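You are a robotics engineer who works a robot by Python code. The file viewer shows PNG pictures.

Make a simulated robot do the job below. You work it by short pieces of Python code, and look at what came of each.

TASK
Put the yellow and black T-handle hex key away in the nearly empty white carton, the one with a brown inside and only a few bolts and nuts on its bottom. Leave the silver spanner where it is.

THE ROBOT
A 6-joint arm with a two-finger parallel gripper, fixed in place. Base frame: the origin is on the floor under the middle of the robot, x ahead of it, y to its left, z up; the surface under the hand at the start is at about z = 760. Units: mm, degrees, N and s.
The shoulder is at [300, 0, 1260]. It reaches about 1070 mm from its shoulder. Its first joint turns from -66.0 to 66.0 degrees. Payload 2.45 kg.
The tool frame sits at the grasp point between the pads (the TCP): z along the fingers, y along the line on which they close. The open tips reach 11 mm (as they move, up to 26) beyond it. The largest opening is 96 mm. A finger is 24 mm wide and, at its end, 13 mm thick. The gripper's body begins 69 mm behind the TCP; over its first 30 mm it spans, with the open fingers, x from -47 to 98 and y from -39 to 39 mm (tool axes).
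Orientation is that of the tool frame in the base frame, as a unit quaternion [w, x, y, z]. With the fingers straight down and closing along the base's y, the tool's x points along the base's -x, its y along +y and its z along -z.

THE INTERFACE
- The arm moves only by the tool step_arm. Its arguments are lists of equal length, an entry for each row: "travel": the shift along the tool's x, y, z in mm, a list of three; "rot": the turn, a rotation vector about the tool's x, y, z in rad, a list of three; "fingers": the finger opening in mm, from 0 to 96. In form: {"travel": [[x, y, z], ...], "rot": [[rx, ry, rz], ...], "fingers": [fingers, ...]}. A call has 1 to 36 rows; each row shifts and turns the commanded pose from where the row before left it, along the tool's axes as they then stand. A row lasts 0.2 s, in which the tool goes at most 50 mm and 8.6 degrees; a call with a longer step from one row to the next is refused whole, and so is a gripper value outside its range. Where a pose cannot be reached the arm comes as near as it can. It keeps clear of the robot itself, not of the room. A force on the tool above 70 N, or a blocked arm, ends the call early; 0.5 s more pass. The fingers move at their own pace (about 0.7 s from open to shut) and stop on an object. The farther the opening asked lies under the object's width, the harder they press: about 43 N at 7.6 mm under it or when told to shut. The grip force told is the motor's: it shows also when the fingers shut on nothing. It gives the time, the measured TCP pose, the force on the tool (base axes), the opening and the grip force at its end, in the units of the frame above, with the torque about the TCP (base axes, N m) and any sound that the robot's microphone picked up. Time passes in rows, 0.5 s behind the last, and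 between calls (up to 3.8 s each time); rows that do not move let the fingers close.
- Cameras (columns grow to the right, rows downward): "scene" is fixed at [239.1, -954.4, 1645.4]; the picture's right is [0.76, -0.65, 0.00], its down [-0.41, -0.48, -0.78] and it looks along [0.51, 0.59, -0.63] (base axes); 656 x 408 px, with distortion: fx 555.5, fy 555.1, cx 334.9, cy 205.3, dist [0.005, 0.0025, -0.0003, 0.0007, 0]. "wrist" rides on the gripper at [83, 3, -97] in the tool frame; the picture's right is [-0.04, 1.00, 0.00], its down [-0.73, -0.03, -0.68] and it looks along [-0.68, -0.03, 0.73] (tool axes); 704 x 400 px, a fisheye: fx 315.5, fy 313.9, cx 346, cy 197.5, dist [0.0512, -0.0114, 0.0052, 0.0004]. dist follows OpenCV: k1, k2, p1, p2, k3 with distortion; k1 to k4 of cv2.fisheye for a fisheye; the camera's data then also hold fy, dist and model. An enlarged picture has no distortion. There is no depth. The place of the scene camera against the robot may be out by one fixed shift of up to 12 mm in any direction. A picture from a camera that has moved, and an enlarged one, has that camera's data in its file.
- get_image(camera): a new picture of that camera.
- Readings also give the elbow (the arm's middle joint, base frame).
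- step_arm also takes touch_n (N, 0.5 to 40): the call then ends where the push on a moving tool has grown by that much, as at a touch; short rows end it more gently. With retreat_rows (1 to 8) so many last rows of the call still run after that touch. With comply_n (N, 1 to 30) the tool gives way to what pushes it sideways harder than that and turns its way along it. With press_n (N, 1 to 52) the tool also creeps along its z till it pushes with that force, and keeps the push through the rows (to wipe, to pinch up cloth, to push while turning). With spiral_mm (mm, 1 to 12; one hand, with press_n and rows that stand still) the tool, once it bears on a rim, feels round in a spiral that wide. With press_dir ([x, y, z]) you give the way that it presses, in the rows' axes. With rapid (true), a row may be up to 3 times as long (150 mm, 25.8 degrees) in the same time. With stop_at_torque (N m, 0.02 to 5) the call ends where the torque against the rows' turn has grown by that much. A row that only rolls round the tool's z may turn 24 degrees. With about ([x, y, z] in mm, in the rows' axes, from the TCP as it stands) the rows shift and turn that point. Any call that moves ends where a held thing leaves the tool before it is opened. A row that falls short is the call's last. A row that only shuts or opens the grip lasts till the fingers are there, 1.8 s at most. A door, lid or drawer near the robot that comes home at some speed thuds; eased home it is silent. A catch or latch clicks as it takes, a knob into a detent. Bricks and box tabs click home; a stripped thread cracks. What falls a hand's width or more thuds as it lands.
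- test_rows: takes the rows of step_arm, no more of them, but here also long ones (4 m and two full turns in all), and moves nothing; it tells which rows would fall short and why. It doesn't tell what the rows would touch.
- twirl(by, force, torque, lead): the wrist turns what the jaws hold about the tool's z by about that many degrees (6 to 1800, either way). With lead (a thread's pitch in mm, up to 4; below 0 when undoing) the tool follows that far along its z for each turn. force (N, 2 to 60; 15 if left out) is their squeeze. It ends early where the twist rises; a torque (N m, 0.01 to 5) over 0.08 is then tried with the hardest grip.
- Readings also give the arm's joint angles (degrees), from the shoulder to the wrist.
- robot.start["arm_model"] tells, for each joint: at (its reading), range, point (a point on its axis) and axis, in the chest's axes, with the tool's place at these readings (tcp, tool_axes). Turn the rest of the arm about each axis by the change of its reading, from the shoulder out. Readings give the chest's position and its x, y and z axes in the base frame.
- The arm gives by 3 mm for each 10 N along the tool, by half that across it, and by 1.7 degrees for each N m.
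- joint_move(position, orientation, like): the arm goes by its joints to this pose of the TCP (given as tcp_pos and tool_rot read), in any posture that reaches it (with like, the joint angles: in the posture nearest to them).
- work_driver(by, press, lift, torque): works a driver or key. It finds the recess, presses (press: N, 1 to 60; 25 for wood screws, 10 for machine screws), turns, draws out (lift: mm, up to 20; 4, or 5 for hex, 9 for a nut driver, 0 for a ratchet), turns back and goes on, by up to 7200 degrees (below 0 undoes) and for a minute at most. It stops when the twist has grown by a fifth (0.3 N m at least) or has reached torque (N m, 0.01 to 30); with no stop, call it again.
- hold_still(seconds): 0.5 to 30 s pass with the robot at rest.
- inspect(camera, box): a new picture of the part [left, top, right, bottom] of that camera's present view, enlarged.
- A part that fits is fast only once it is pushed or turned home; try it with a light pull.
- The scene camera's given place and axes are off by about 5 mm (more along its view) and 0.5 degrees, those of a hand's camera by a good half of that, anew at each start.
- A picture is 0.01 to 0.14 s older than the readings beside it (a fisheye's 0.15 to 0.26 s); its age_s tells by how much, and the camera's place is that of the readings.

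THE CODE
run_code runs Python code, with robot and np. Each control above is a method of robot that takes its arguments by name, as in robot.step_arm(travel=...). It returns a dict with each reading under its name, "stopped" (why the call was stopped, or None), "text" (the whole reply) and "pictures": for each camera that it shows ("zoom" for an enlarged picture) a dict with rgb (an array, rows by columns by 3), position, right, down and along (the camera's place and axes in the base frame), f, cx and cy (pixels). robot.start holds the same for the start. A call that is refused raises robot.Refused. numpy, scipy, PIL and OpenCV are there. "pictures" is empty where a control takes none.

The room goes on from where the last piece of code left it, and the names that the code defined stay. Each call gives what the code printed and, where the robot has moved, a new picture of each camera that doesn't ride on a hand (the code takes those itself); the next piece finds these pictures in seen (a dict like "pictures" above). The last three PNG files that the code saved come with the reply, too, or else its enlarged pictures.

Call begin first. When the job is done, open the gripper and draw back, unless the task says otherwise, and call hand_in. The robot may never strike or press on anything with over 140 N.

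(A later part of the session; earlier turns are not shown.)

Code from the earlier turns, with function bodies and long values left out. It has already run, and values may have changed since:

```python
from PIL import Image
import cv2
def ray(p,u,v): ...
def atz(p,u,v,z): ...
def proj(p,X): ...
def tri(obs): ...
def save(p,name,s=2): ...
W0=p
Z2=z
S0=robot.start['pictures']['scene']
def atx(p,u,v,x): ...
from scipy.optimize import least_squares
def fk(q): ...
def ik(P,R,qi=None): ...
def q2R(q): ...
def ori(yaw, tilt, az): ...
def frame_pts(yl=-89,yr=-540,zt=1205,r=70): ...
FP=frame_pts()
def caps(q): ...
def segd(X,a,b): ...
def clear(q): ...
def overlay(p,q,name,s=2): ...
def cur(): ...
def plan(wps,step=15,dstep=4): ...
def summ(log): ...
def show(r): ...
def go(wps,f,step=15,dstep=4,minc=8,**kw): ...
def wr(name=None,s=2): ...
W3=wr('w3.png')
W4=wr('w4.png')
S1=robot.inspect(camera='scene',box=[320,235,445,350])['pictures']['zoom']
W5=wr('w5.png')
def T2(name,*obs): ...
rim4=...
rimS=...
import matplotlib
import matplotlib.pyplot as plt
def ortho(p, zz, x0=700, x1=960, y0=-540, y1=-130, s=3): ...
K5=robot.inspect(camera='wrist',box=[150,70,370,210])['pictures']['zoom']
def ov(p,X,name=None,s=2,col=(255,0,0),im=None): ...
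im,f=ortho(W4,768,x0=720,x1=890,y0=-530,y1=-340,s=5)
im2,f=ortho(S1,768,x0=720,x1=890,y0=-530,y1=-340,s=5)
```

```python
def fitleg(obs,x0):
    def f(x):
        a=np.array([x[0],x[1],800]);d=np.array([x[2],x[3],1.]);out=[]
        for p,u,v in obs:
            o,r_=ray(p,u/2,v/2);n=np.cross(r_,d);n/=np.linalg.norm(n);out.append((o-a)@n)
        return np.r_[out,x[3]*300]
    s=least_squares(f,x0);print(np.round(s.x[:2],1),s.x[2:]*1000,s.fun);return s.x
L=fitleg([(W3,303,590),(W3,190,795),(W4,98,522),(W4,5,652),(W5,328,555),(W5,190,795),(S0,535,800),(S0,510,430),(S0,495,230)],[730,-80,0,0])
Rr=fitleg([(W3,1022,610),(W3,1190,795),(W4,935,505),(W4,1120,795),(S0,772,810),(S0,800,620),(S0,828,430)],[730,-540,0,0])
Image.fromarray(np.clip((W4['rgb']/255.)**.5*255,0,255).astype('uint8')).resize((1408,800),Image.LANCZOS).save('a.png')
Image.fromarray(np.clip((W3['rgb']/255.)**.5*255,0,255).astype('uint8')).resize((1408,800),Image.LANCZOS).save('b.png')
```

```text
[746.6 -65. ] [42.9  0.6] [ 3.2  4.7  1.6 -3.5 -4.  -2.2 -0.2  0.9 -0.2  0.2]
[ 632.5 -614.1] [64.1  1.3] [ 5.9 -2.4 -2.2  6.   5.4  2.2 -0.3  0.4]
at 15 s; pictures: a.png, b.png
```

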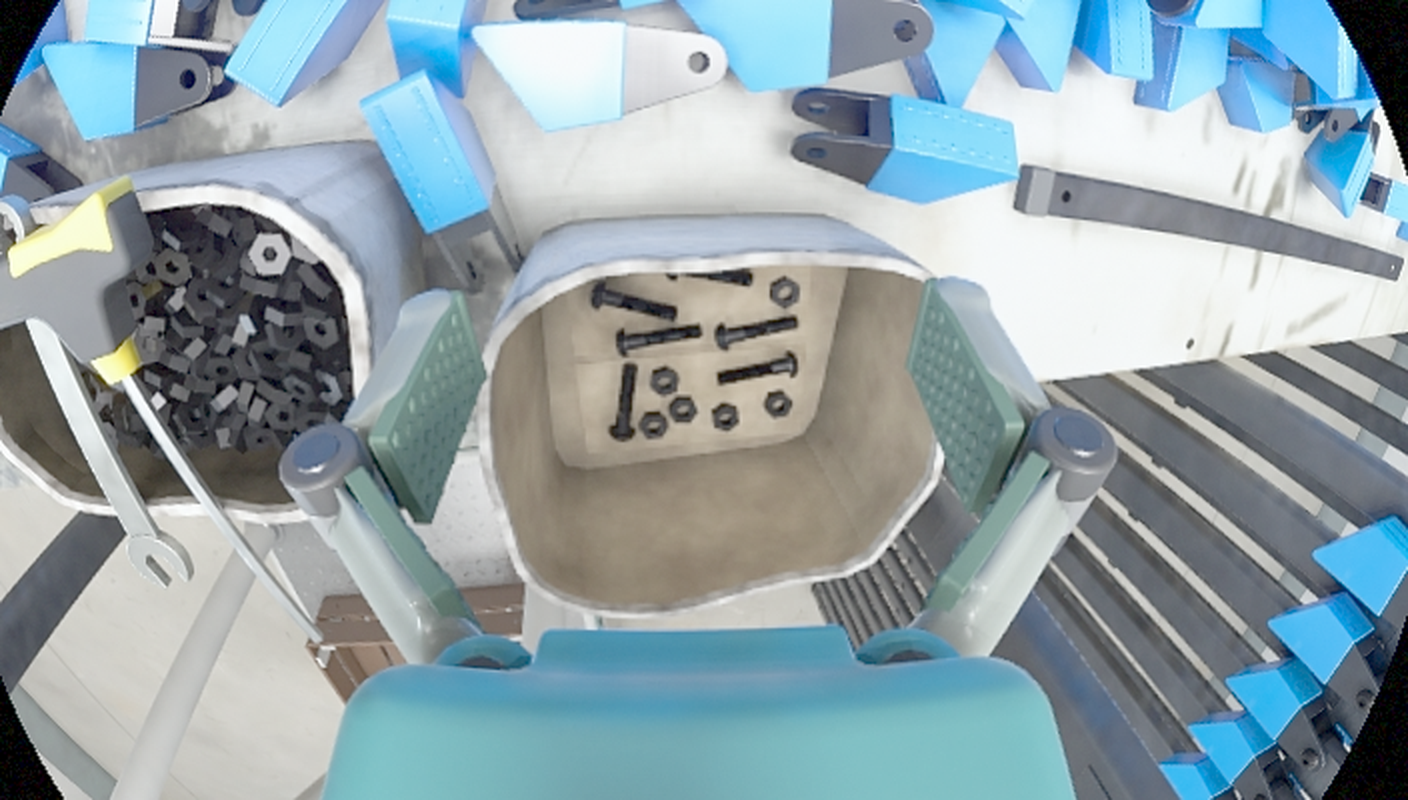

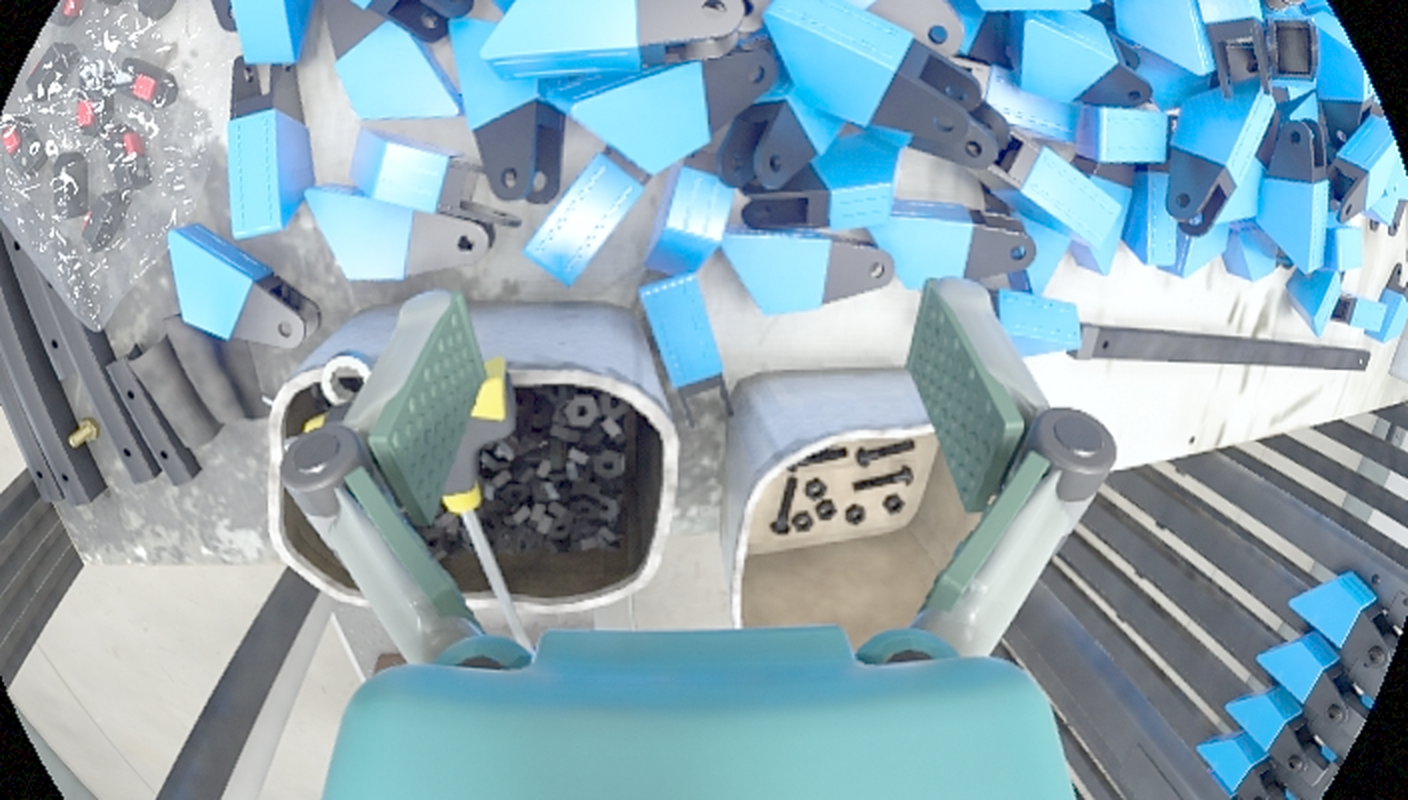

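```python
FP=np.r_[frame_pts(),frame_pts(-72,-528,1197)+[9,0,0]]
C=np.array([870,-235.4,870.7]);a=C-[726,-249.8,856.5];a/=np.linalg.norm(a)
l=np.cross([0,0,1],a);l/=np.linalg.norm(l);n=np.cross(a,l)
az=np.degrees(np.arctan2(a[1],a[0]));print(az,np.degrees(np.arcsin(a[2])))
RG=ori(-180+az,24,az);print(np.round(RG*100))
G=C+2*a
PG=G-16*RG[:,2];print(PG)
T,W,log=plan([(PG-35*RG[:,2],RG),(PG,RG)]);summ(log)
r=go([(cur()[0],cur()[1])]*4,30)
r=go([(PG-35*RG[:,2],RG)],30,step=6,dstep=2)
W6=wr('w6.png')
K6=robot.inspect(camera='wrist',box=[250,60,450,260])['pictures']['zoom'];save(K6,'k6.png')
Z6=robot.inspect(camera='scene',box=[285,160,395,250])['pictures']['zoom'];save(Z6,'z6.png')
```

```text
5.710593137499645 5.604021610550627
[[  91.   10.   40.]
 [   9. -100.    4.]
 [  41.   -0.  -91.]]
[ 865.5 -235.8  885.5]
rows 7 minclear ('wrist', 8.1) endclear ('wrist', 43.3) minlim 0.5 qend [  27.3   22.3    0.   108.3   13.6 -109.5  153.9]
rows 4 minclear ('wrist', 13.6) endclear ('wrist', 13.6) minlim 1.4 qend [  24.2   30.1    0.   103.4    0.2 -113.6  156.1]
stopped None | t 16.7 pos [894.0, -265.3, 926.6] z [ 31.5 -14.  -93.9] F [-0.6, 0.1, 0.7] T [-0.04, 0.05, 0.01] w 29.8 gf 0.0 q [24.1, 29.9, 0.0, 103.8, 0.2, -113.4, 155.9]
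rows 9 minclear ('wrist', 6.3) endclear ('wrist', 8.7) minlim 0.2 qend [  28.1   23.6    0.   112.2   14.4 -114.8  154.7]
Traceback (most recent call last):
  File "code14", line 11, in <module>
    r=go([(PG-35*RG[:,2],RG)],30,step=6,dstep=2)
  File "code6", line 28, in go
    assert min(l[0][1] for l in log)>=minc,'clearance'
           ^^^^^^^^^^^^^^^^^^^^^^^^^^^^^^^
AssertionError: clearance
at 17 s; pictures: scene
```

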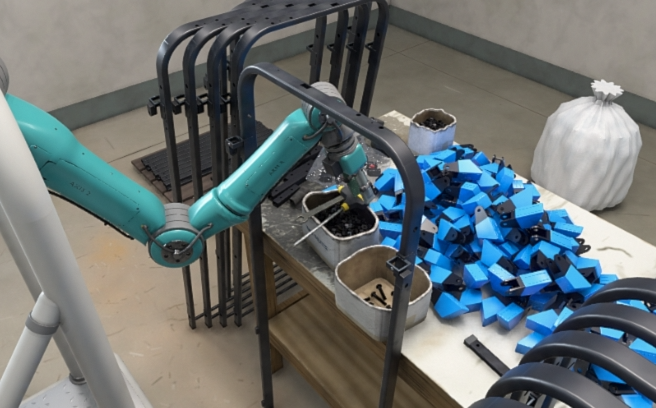

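```python
r=go([((882,-255,915),ori(-177,22,-10)),(PG-24*RG[:,2],RG)],30,step=6,dstep=2)
W6=wr('w6.png')
K6=robot.inspect(camera='wrist',box=[250,60,450,260])['pictures']['zoom'];save(K6,'k6.png')
Z6=robot.inspect(camera='scene',box=[285,160,395,250])['pictures']['zoom'];save(Z6,'z6.png')
```

```text
rows 10 minclear ('wrist', 12.3) endclear ('wrist', 18.6) minlim 1.8 qend [  27.8   23.2    0.   111.1   14.1 -113.2  154.5]
stopped None | t 19.2 pos [855.4, -236.2, 908.3] z [ 40.5   3.8 -91.3] F [0.6, -0.4, 0.4] T [0.0, 0.0, -0.01] w 29.8 gf 0.1 q [27.9, 23.2, 0.0, 111.0, 14.1, -113.1, 154.4]
at 19 s; pictures: scene, w6.png, k6.png, z6.png
```

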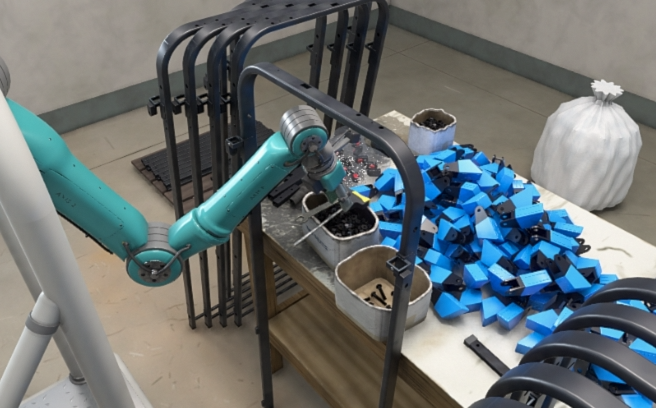

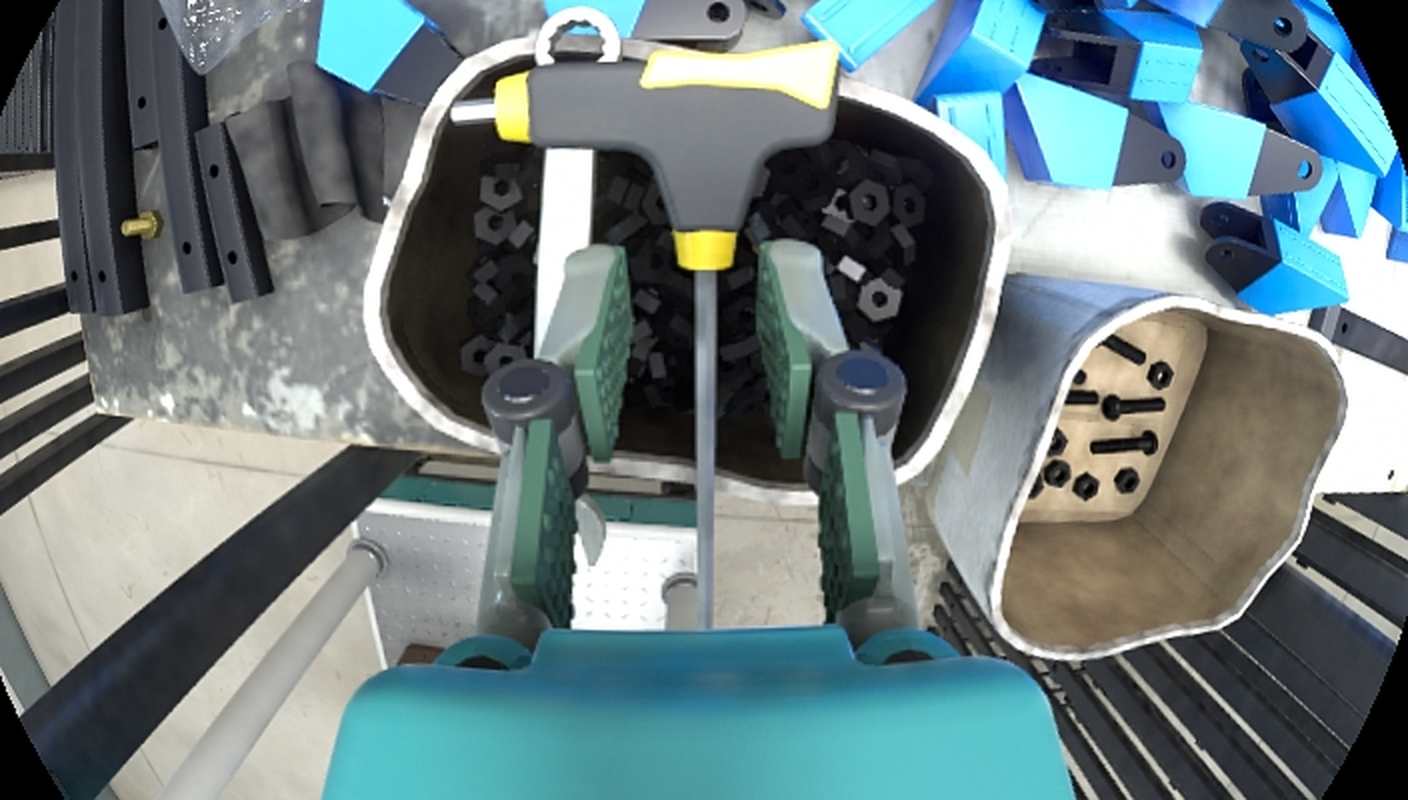

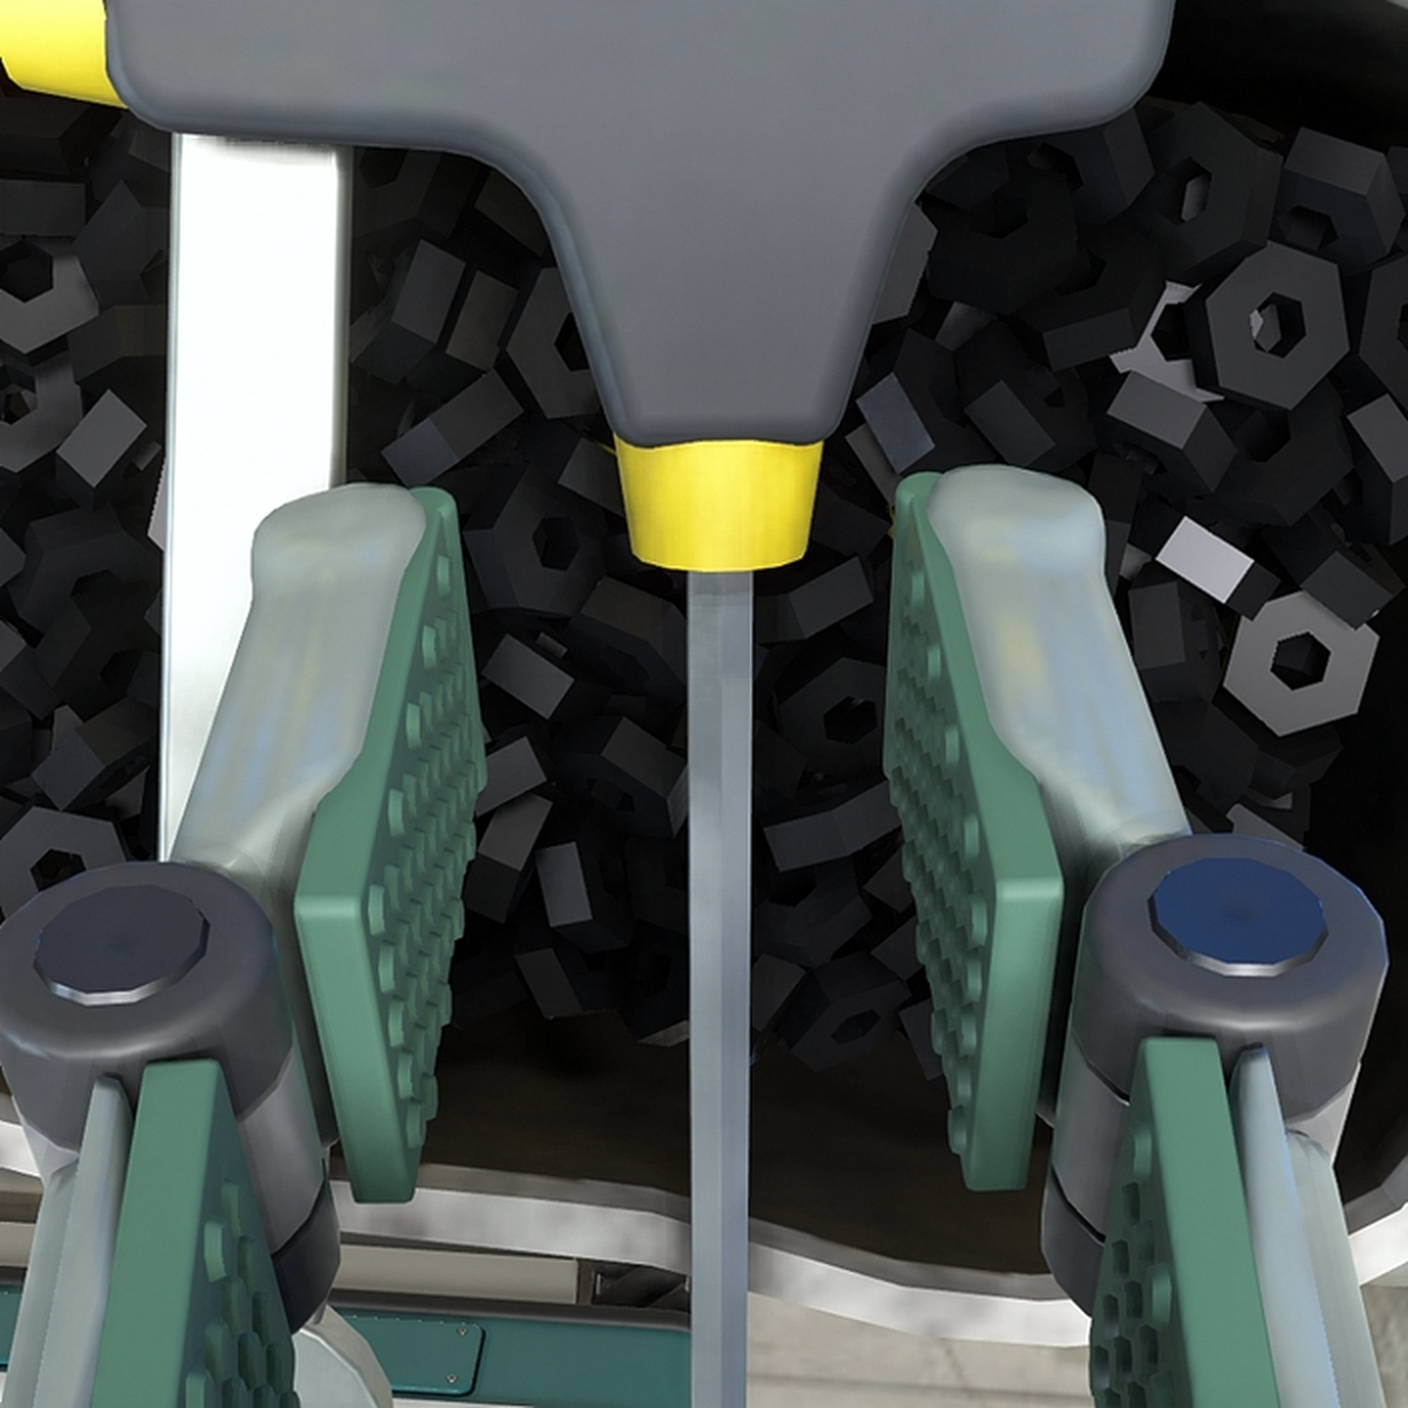

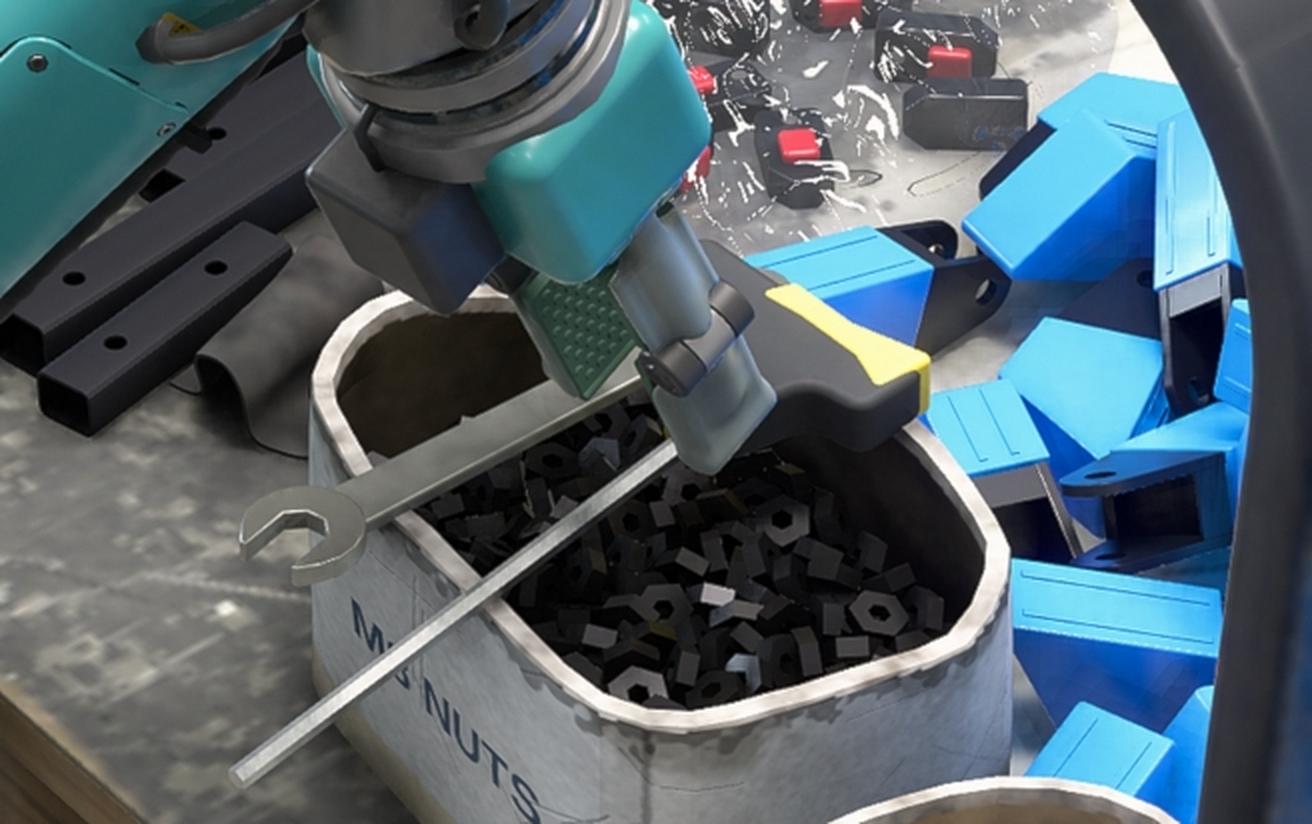

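```python
P6,R6,_=cur()
def tool(X,P=None,R=None):
    if P is None:P,R,_=cur()
    return R.T@(X-P)
def atplane(p,u,v,X0,nn):
    o,d=ray(p,u,v);return o+d*((X0-o)@nn)/(d@nn)
for nm,u,v,xx in [('Ltip',452,495,11),('Rtip',897,480,11),('Ltop',362,905,11),('Rtop',997,890,11),('Lback',412,1198,-11),('Rback',970,1188,-11),('Ltipback',486,780,-11),('Rtipback',884,765,-11),('Louter',252,545,11),('Router',1104,520,11)]:
    print(nm,tool(atplane(K6,u/2,v/2,P6+R6[:,0]*xx,R6[:,0])))
T2('short tip',(W6,452,112),(W5,338,291))
T2('yel +y',(W6,641,85),(W4,13,276),(W5,493,250))
T2('yel -y',(W6,826,108),(W4,110,249),(W5,659,237))
T2('collar',(W6,705,268),(W4,126,378),(W5,583,382),(W3,466,511))
T2('ring',(W6,577,42),(W5,433,202),(W3,346,380))
for nm,u,v,zz in [('collar end',718,562,871),('collar L',630,555,871),('collar R',806,553,871),('stemL',612,430,872),('stemR',840,425,872),('stemL2',545,235,873),('stemR2',908,225,873),('shaft',720,1200,864),('span R',350,200,862),('span R',345,480,862),('span L',170,200,862)]:
    X=atz(K6,u/2,v/2,zz);print(nm,X,tool(X))
# shaft line from planes
def plane(p,a_,b_):
    o,d1=ray(p,a_[0]/2,a_[1]/2);_,d2=ray(p,b_[0]/2,b_[1]/2);nn=np.cross(d1,d2);return o,nn/np.linalg.norm(nn)
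def line(pl,xs):
    for x in xs:
        A=np.array([nn[1:] for o,nn in pl]);b=np.array([nn@o-nn[0]*x for o,nn in pl]);s=np.linalg.lstsq(A,b,rcond=None)[0];print(x,s,A@s-b)
line([plane(K6,(720,600),(720,1380)),plane(W4,(135,392),(315,635)),plane(Z6,(670,450),(240,775))],[730,810,870])
line([plane(K6,(350,200),(345,480)),plane(W4,(55,335),(145,508)),plane(Z6,(380,515),(620,392))],[820,860,890])
```

```text
Ltip [ 11.  -14.8  32.6]
Rtip [11.  17.2 32.3]
Ltop [ 11.  -16.2 -12.6]
Rtop [ 11.   19.  -13.1]
Lback [-11. -16. -15.]
Rback [-11.   18.5 -15.5]
Ltipback [-11.  -14.3  27.7]
Rtipback [-11.   16.6  27.9]
Louter [ 11.  -28.4  26.7]
Router [11.  30.9 25.8]
short tip [ 909.2 -175.6  885.6] [1.1 1.1]
yel +y [ 915.  -220.6  887.2] [0.9 0.4 1.1]
yel -y [ 913.5 -262.9  884.9] [0.7 0.6 1. ]
collar [ 871.4 -237.   873.7] [1.9 1.4 1.1 2.7]
ring [ 929.3 -200.5  868.5] [2.1 1.8 3. ]
collar end [ 872.1 -238.9  871. ] [-0.3  4.2 40.7]
collar L [ 872.2 -232.   871. ] [ 0.5 -2.6 41. ]
collar R [ 873.2 -245.7  871. ] [ 0.1 11.2 40.9]
stemL [ 881.6 -230.1  872. ] [ 9.6 -3.5 44. ]
stemR [ 883.1 -247.4  872. ] [ 9.4 13.9 44. ]
stemL2 [ 895.3 -224.4  873. ] [23.  -7.8 48.9]
stemR2 [ 897.7 -251.1  873. ] [22.6 19.  48.8]
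shaft [ 814.1 -243.2  864. ] [-56.2   2.6  23.4]
span R [ 897.1 -208.2  862. ] [ 21.7 -23.8  60.3]
span R [ 875.6 -208.   862. ] [  2.2 -26.1  51.6]
span L [ 896.3 -194.   862. ] [ 22.2 -38.   60.5]
730 [-249.5  857.5] [-0.3 -1.2  1.4]
810 [-243.7  866.4] [-0.2 -0.8  1. ]
870 [-239.3  873. ] [-0.2 -0.6  0.7]
820 [-208.4  866.4] [-0.1 -0.4 -0.4]
860 [-209.   867.3] [-0.2 -1.  -1.1]
890 [-209.4  868. ] [-0.3 -1.4 -1.7]
at 19 s; pictures: none, as the robot has not moved
```

```python
RG=ori(-180+4.1,24,4.1)
P1=P6+R6@[1.0,3.0,0]
r=go([(P1,RG)]*4,26)
r=go([(P1+RG[:,2]*12,RG)],26,step=3,touch_n=3)
K7=robot.inspect(camera='wrist',box=[250,60,450,260])['pictures']['zoom'];save(K7,'k7.png')
def meas(K,pts):
    P,R,_=cur()
    for nm,u,v,zz in pts:
        X=atz(K,u/2,v/2,zz);print(nm,X,tool(X))
print(P1+RG[:,2]*12)
```

```text
rows 4 minclear ('wrist', 18.6) endclear ('wrist', 18.6) minlim 2.1 qend [  27.9   23.4    0.   110.8   13.5 -112.9  155.6]
stopped None | t 20.6 pos [856.6, -238.9, 909.2] z [ 40.8   3.5 -91.2] F [0.3, -0.6, 0.1] T [0.01, 0.02, 0.01] w 26.3 gf 0.4 q [28.0, 23.3, 0.0, 110.8, 14.0, -112.8, 156.0]
rows 5 minclear ('wrist', 21.3) endclear ('wrist', 30.6) minlim 2.5 qend [  27.6   22.9    0.   109.5   13.2 -111.1  155.4]
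stopped None | t 22.1 pos [862.5, -239.0, 897.3] z [ 40.1   2.8 -91.6] F [0.3, -0.3, -0.9] T [-0.01, -0.03, -0.01] w 26.3 gf 0.1 q [27.5, 23.0, 0.0, 109.4, 13.1, -111.2, 155.7]
[ 861.5 -238.7  897.8]
at 22 s; pictures: scene, k7.png
```

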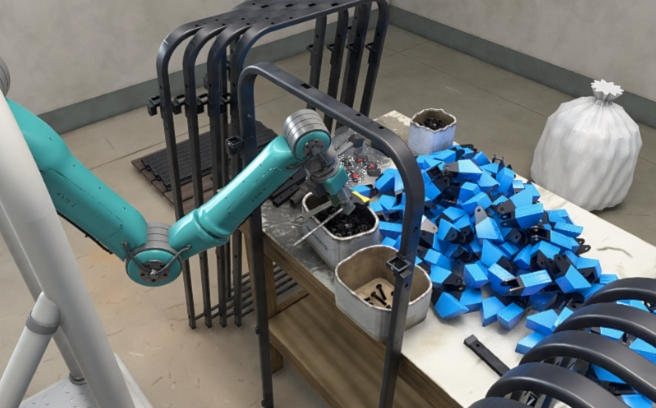

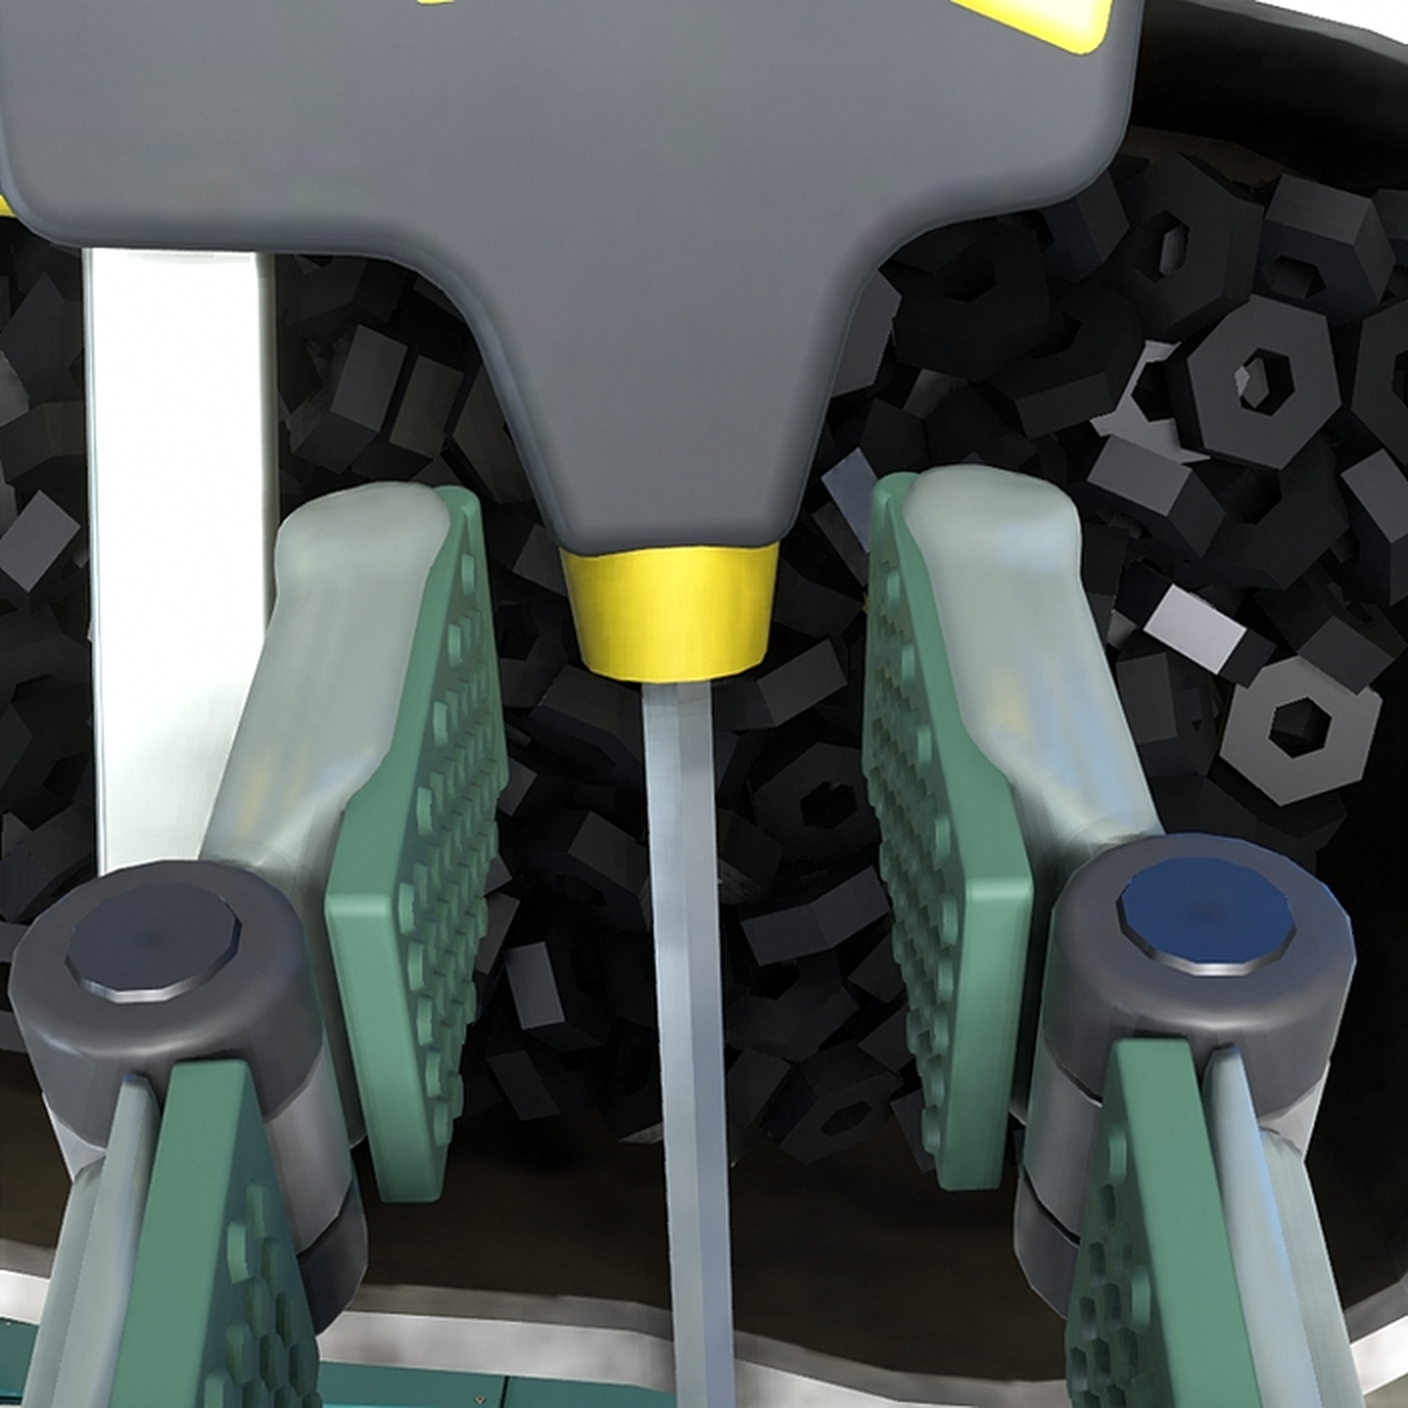

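```python
P,R,_=cur()
r=go([(P+R[:,2]*11.5+R[:,1]*0.3,R)],26,step=2,touch_n=2)
K8=robot.inspect(camera='wrist',box=[250,60,450,260])['pictures']['zoom'];save(K8,'k8.png')
Z8=robot.inspect(camera='scene',box=[285,160,395,250])['pictures']['zoom'];save(Z8,'z8.png')
```

```text
rows 6 minclear ('wrist', 31.7) endclear ('wrist', 40.9) minlim 3.9 qend [  27.2   22.7    0.   108.    12.8 -109.7  155.4]
stopped None | t 23.6 pos [867.3, -240.7, 885.8] z [ 40.1   2.7 -91.6] F [0.7, 0.4, 0.7] T [-0.01, 0.0, 0.02] w 26.3 gf 0.1 q [27.3, 22.7, 0.0, 108.0, 12.9, -109.6, 155.4]
at 24 s; pictures: scene, k8.png, z8.png
```

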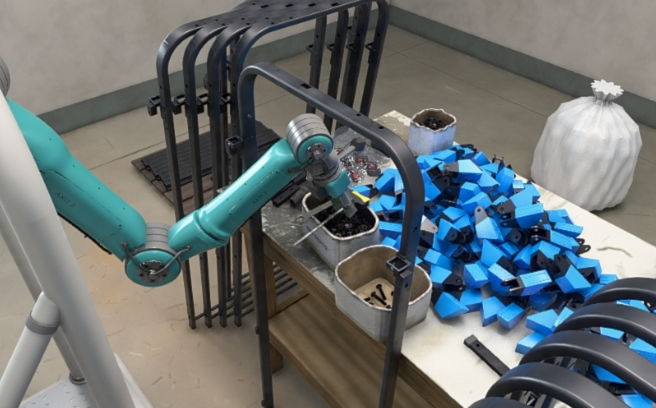

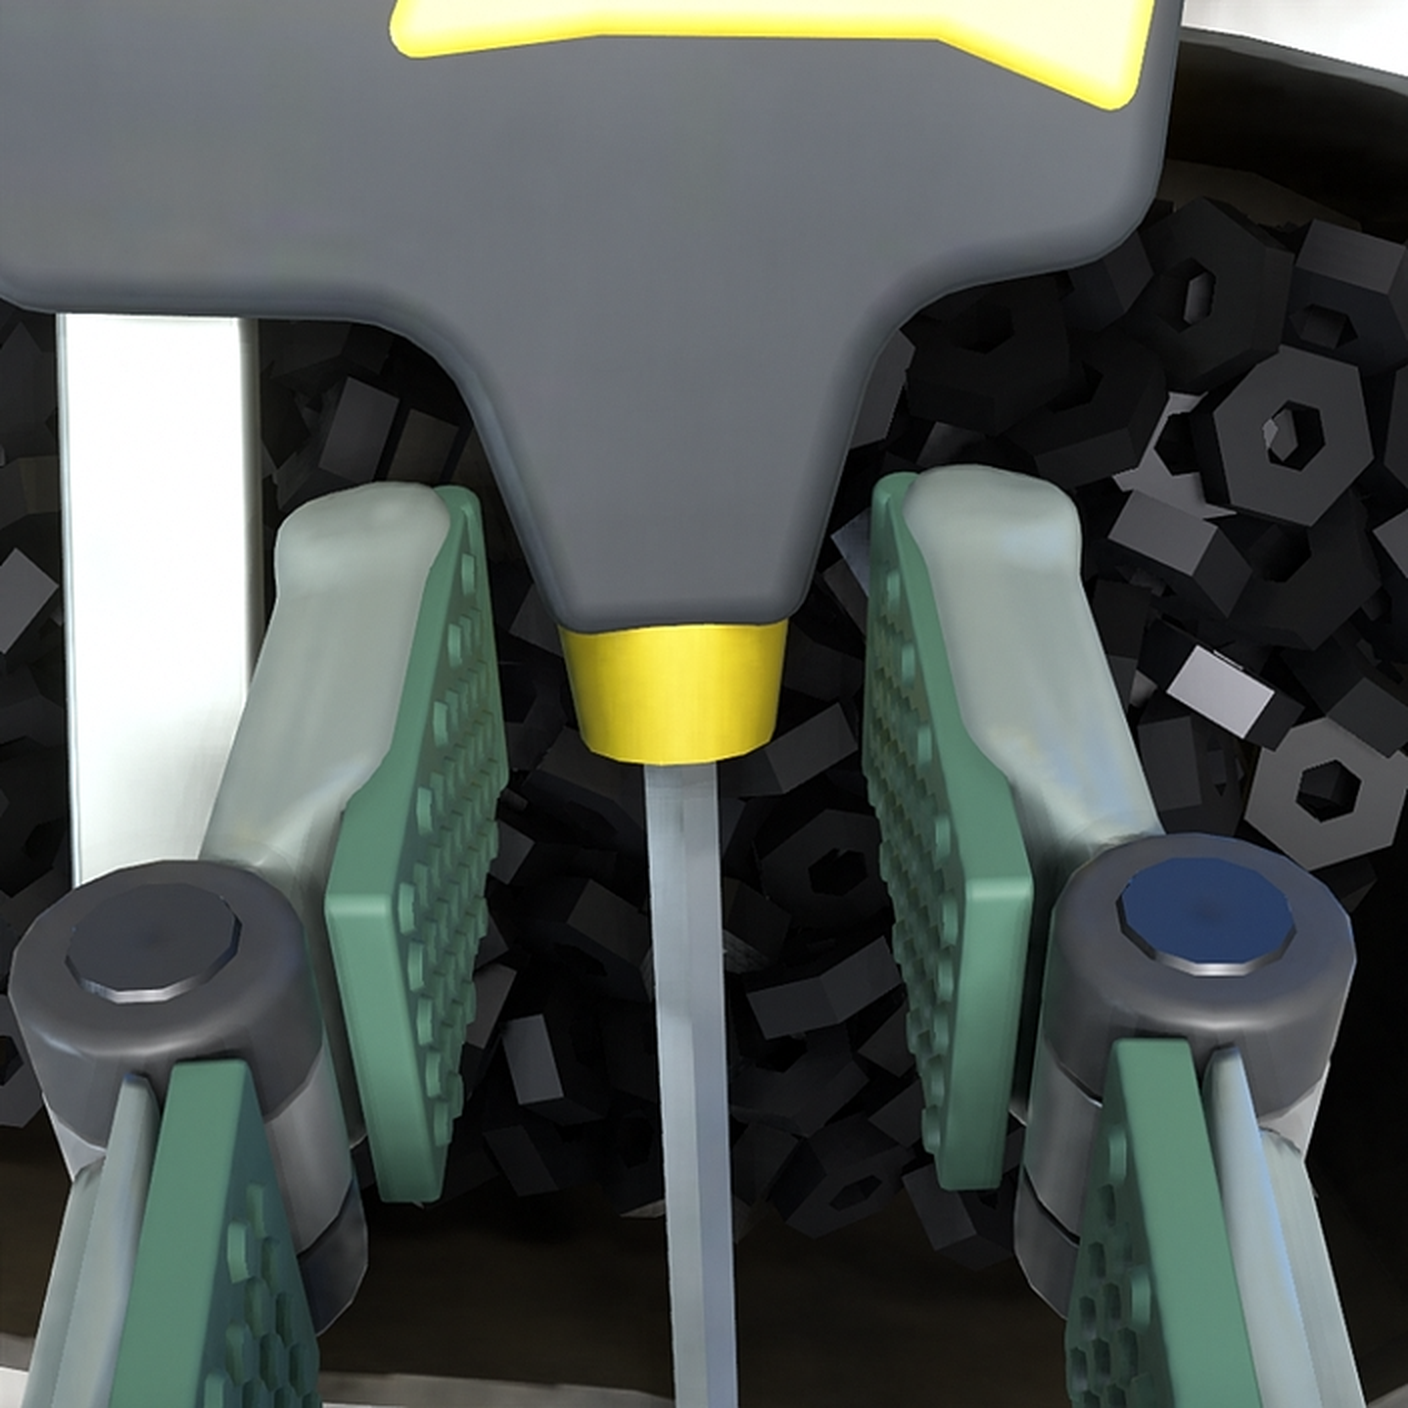

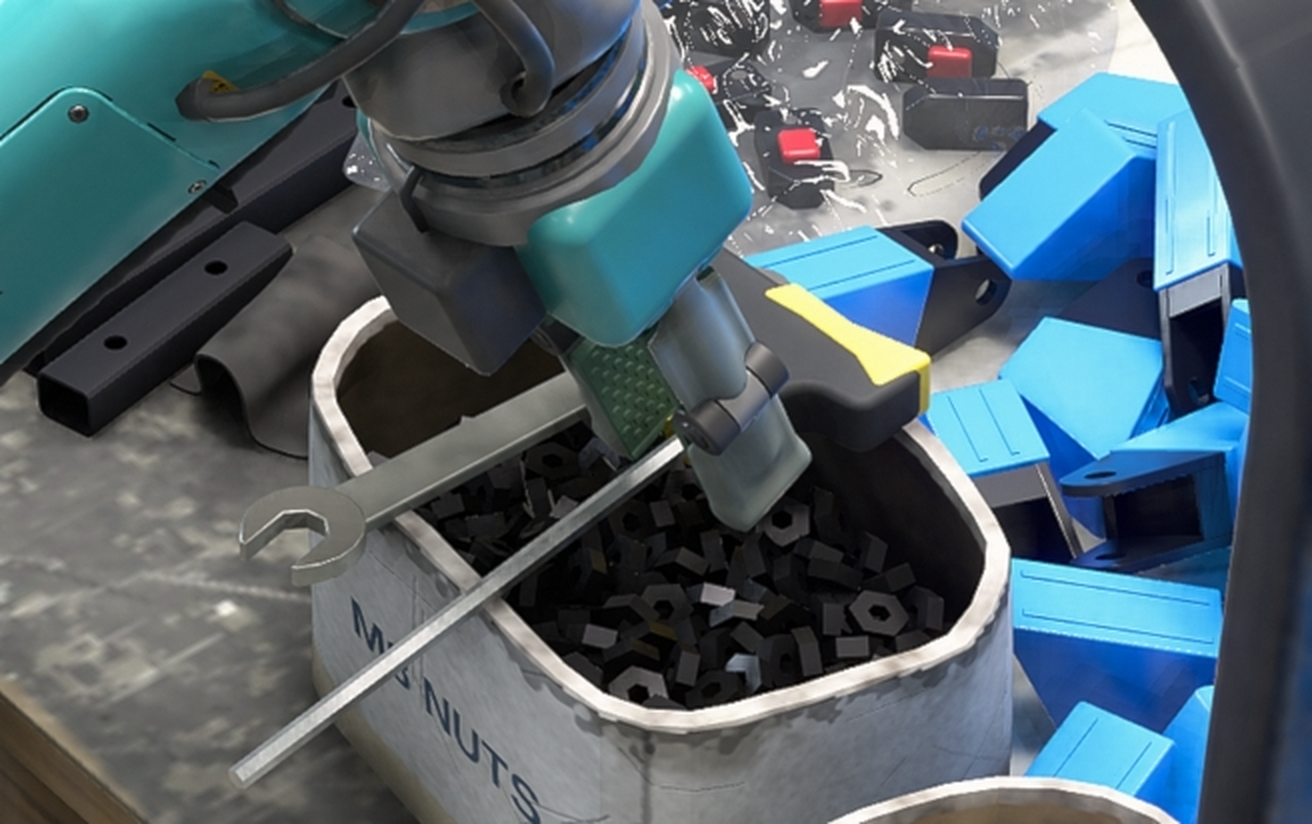

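```python
def still(fs):
    r=robot.step_arm(travel=[[0,0,0]]*len(fs),rot=[[0,0,0]]*len(fs),fingers=fs);show(r);return r
still([22,22,22,18.5,18.5,18.5,18.5])
still([15,15,15,11,11,11,11])
K9=robot.inspect(camera='wrist',box=[250,60,450,260])['pictures']['zoom'];save(K9,'k9.png')
Z9=robot.inspect(camera='scene',box=[285,160,395,250])['pictures']['zoom'];save(Z9,'z9.png')
```

```text
stopped None | t 25.6 pos [867.5, -240.6, 885.7] z [ 40.3   2.5 -91.5] F [0.5, -0.2, 0.0] T [-0.02, -0.02, 0.0] w 17.9 gf 0.0 q [27.2, 22.6, 0.0, 108.2, 12.7, -109.4, 155.3]
stopped None | t 27.6 pos [866.7, -239.2, 887.3] z [ 40.1   2.7 -91.6] F [-0.1, 0.5, 2.5] T [0.04, -0.02, 0.03] w 16.7 gf 23.4 q [27.3, 22.6, 0.0, 108.2, 12.9, -109.6, 155.4]
at 28 s; pictures: scene, k9.png, z9.png
```

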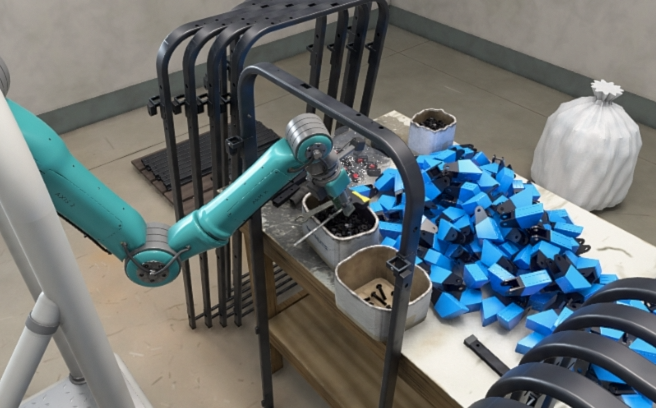

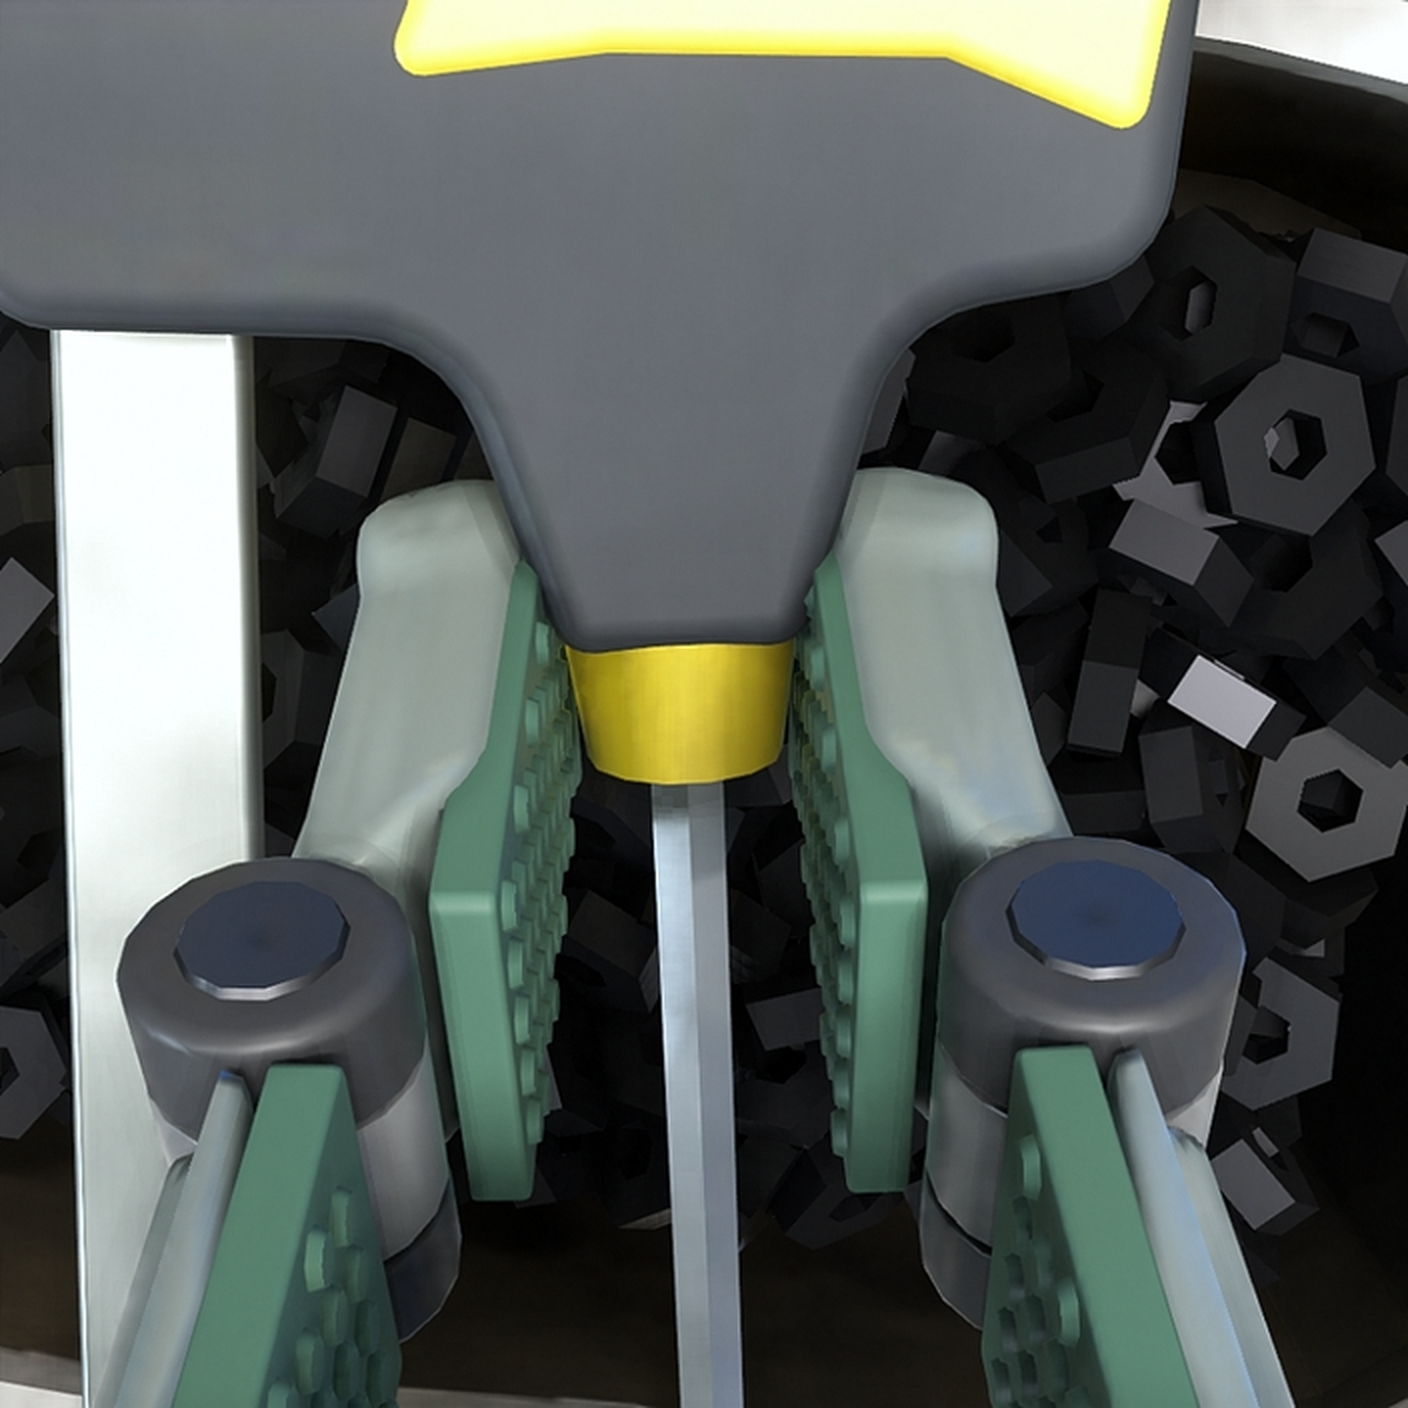

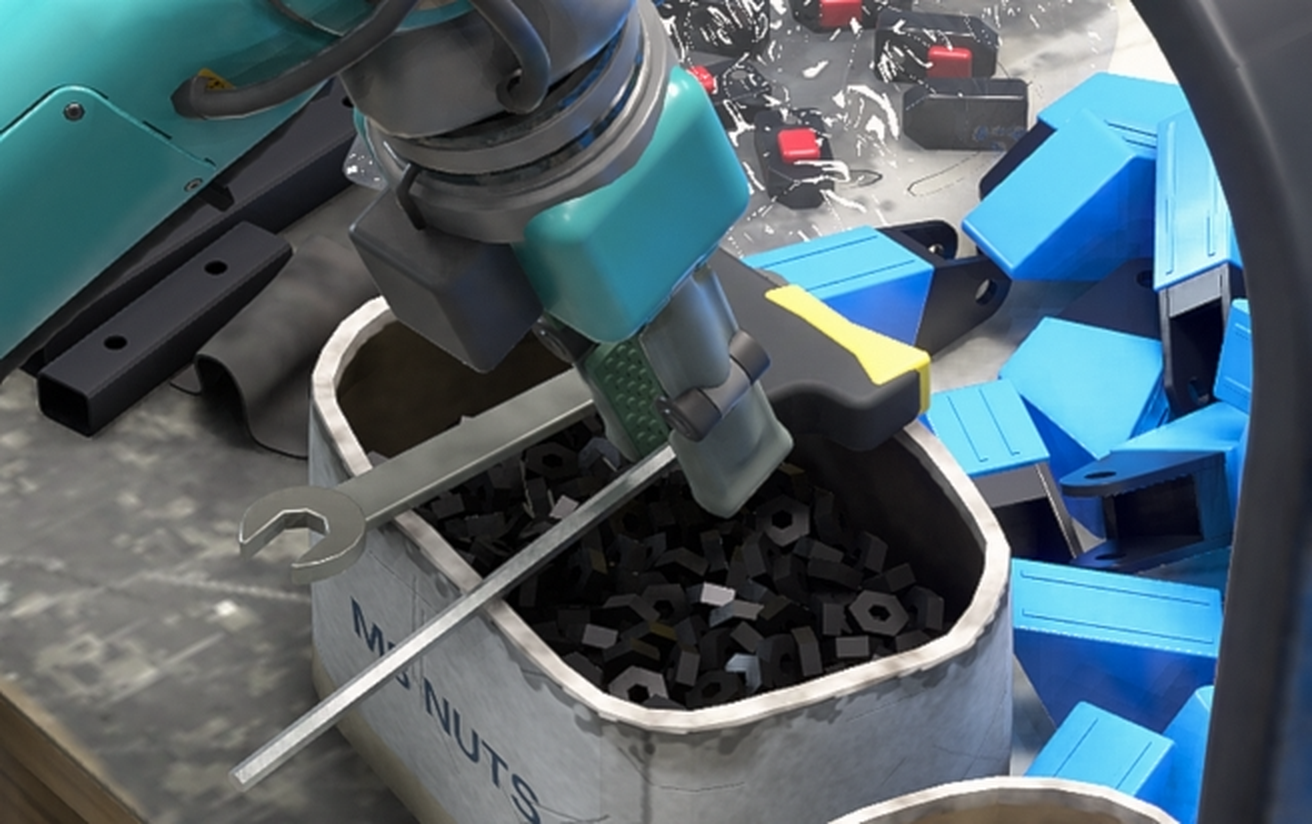

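```python
PGr,RGr,_=cur()
GF=7
r=go([(PGr+[0,0,10],RGr)],GF,step=2)
K10=robot.inspect(camera='wrist',box=[250,60,450,260])['pictures']['zoom'];save(K10,'k10.png',1)
W10=wr('w10.png')
Z10=robot.inspect(camera='scene',box=[285,160,395,250])['pictures']['zoom'];save(Z10,'z10.png')
```

```text
rows 5 minclear ('wrist', 30.9) endclear ('wrist', 30.9) minlim 4.0 qend [  27.2   23.4    0.   108.7   12.9 -111.   155.8]
stopped None | t 29.1 pos [866.8, -239.0, 897.2] z [ 40.1   2.7 -91.6] F [0.0, 1.6, -0.1] T [-0.07, 0.04, 0.01] w 16.0 gf 42.5 q [27.2, 23.4, 0.0, 108.7, 13.0, -110.8, 155.7]
at 29 s; pictures: scene, k10.png, w10.png, z10.png
```

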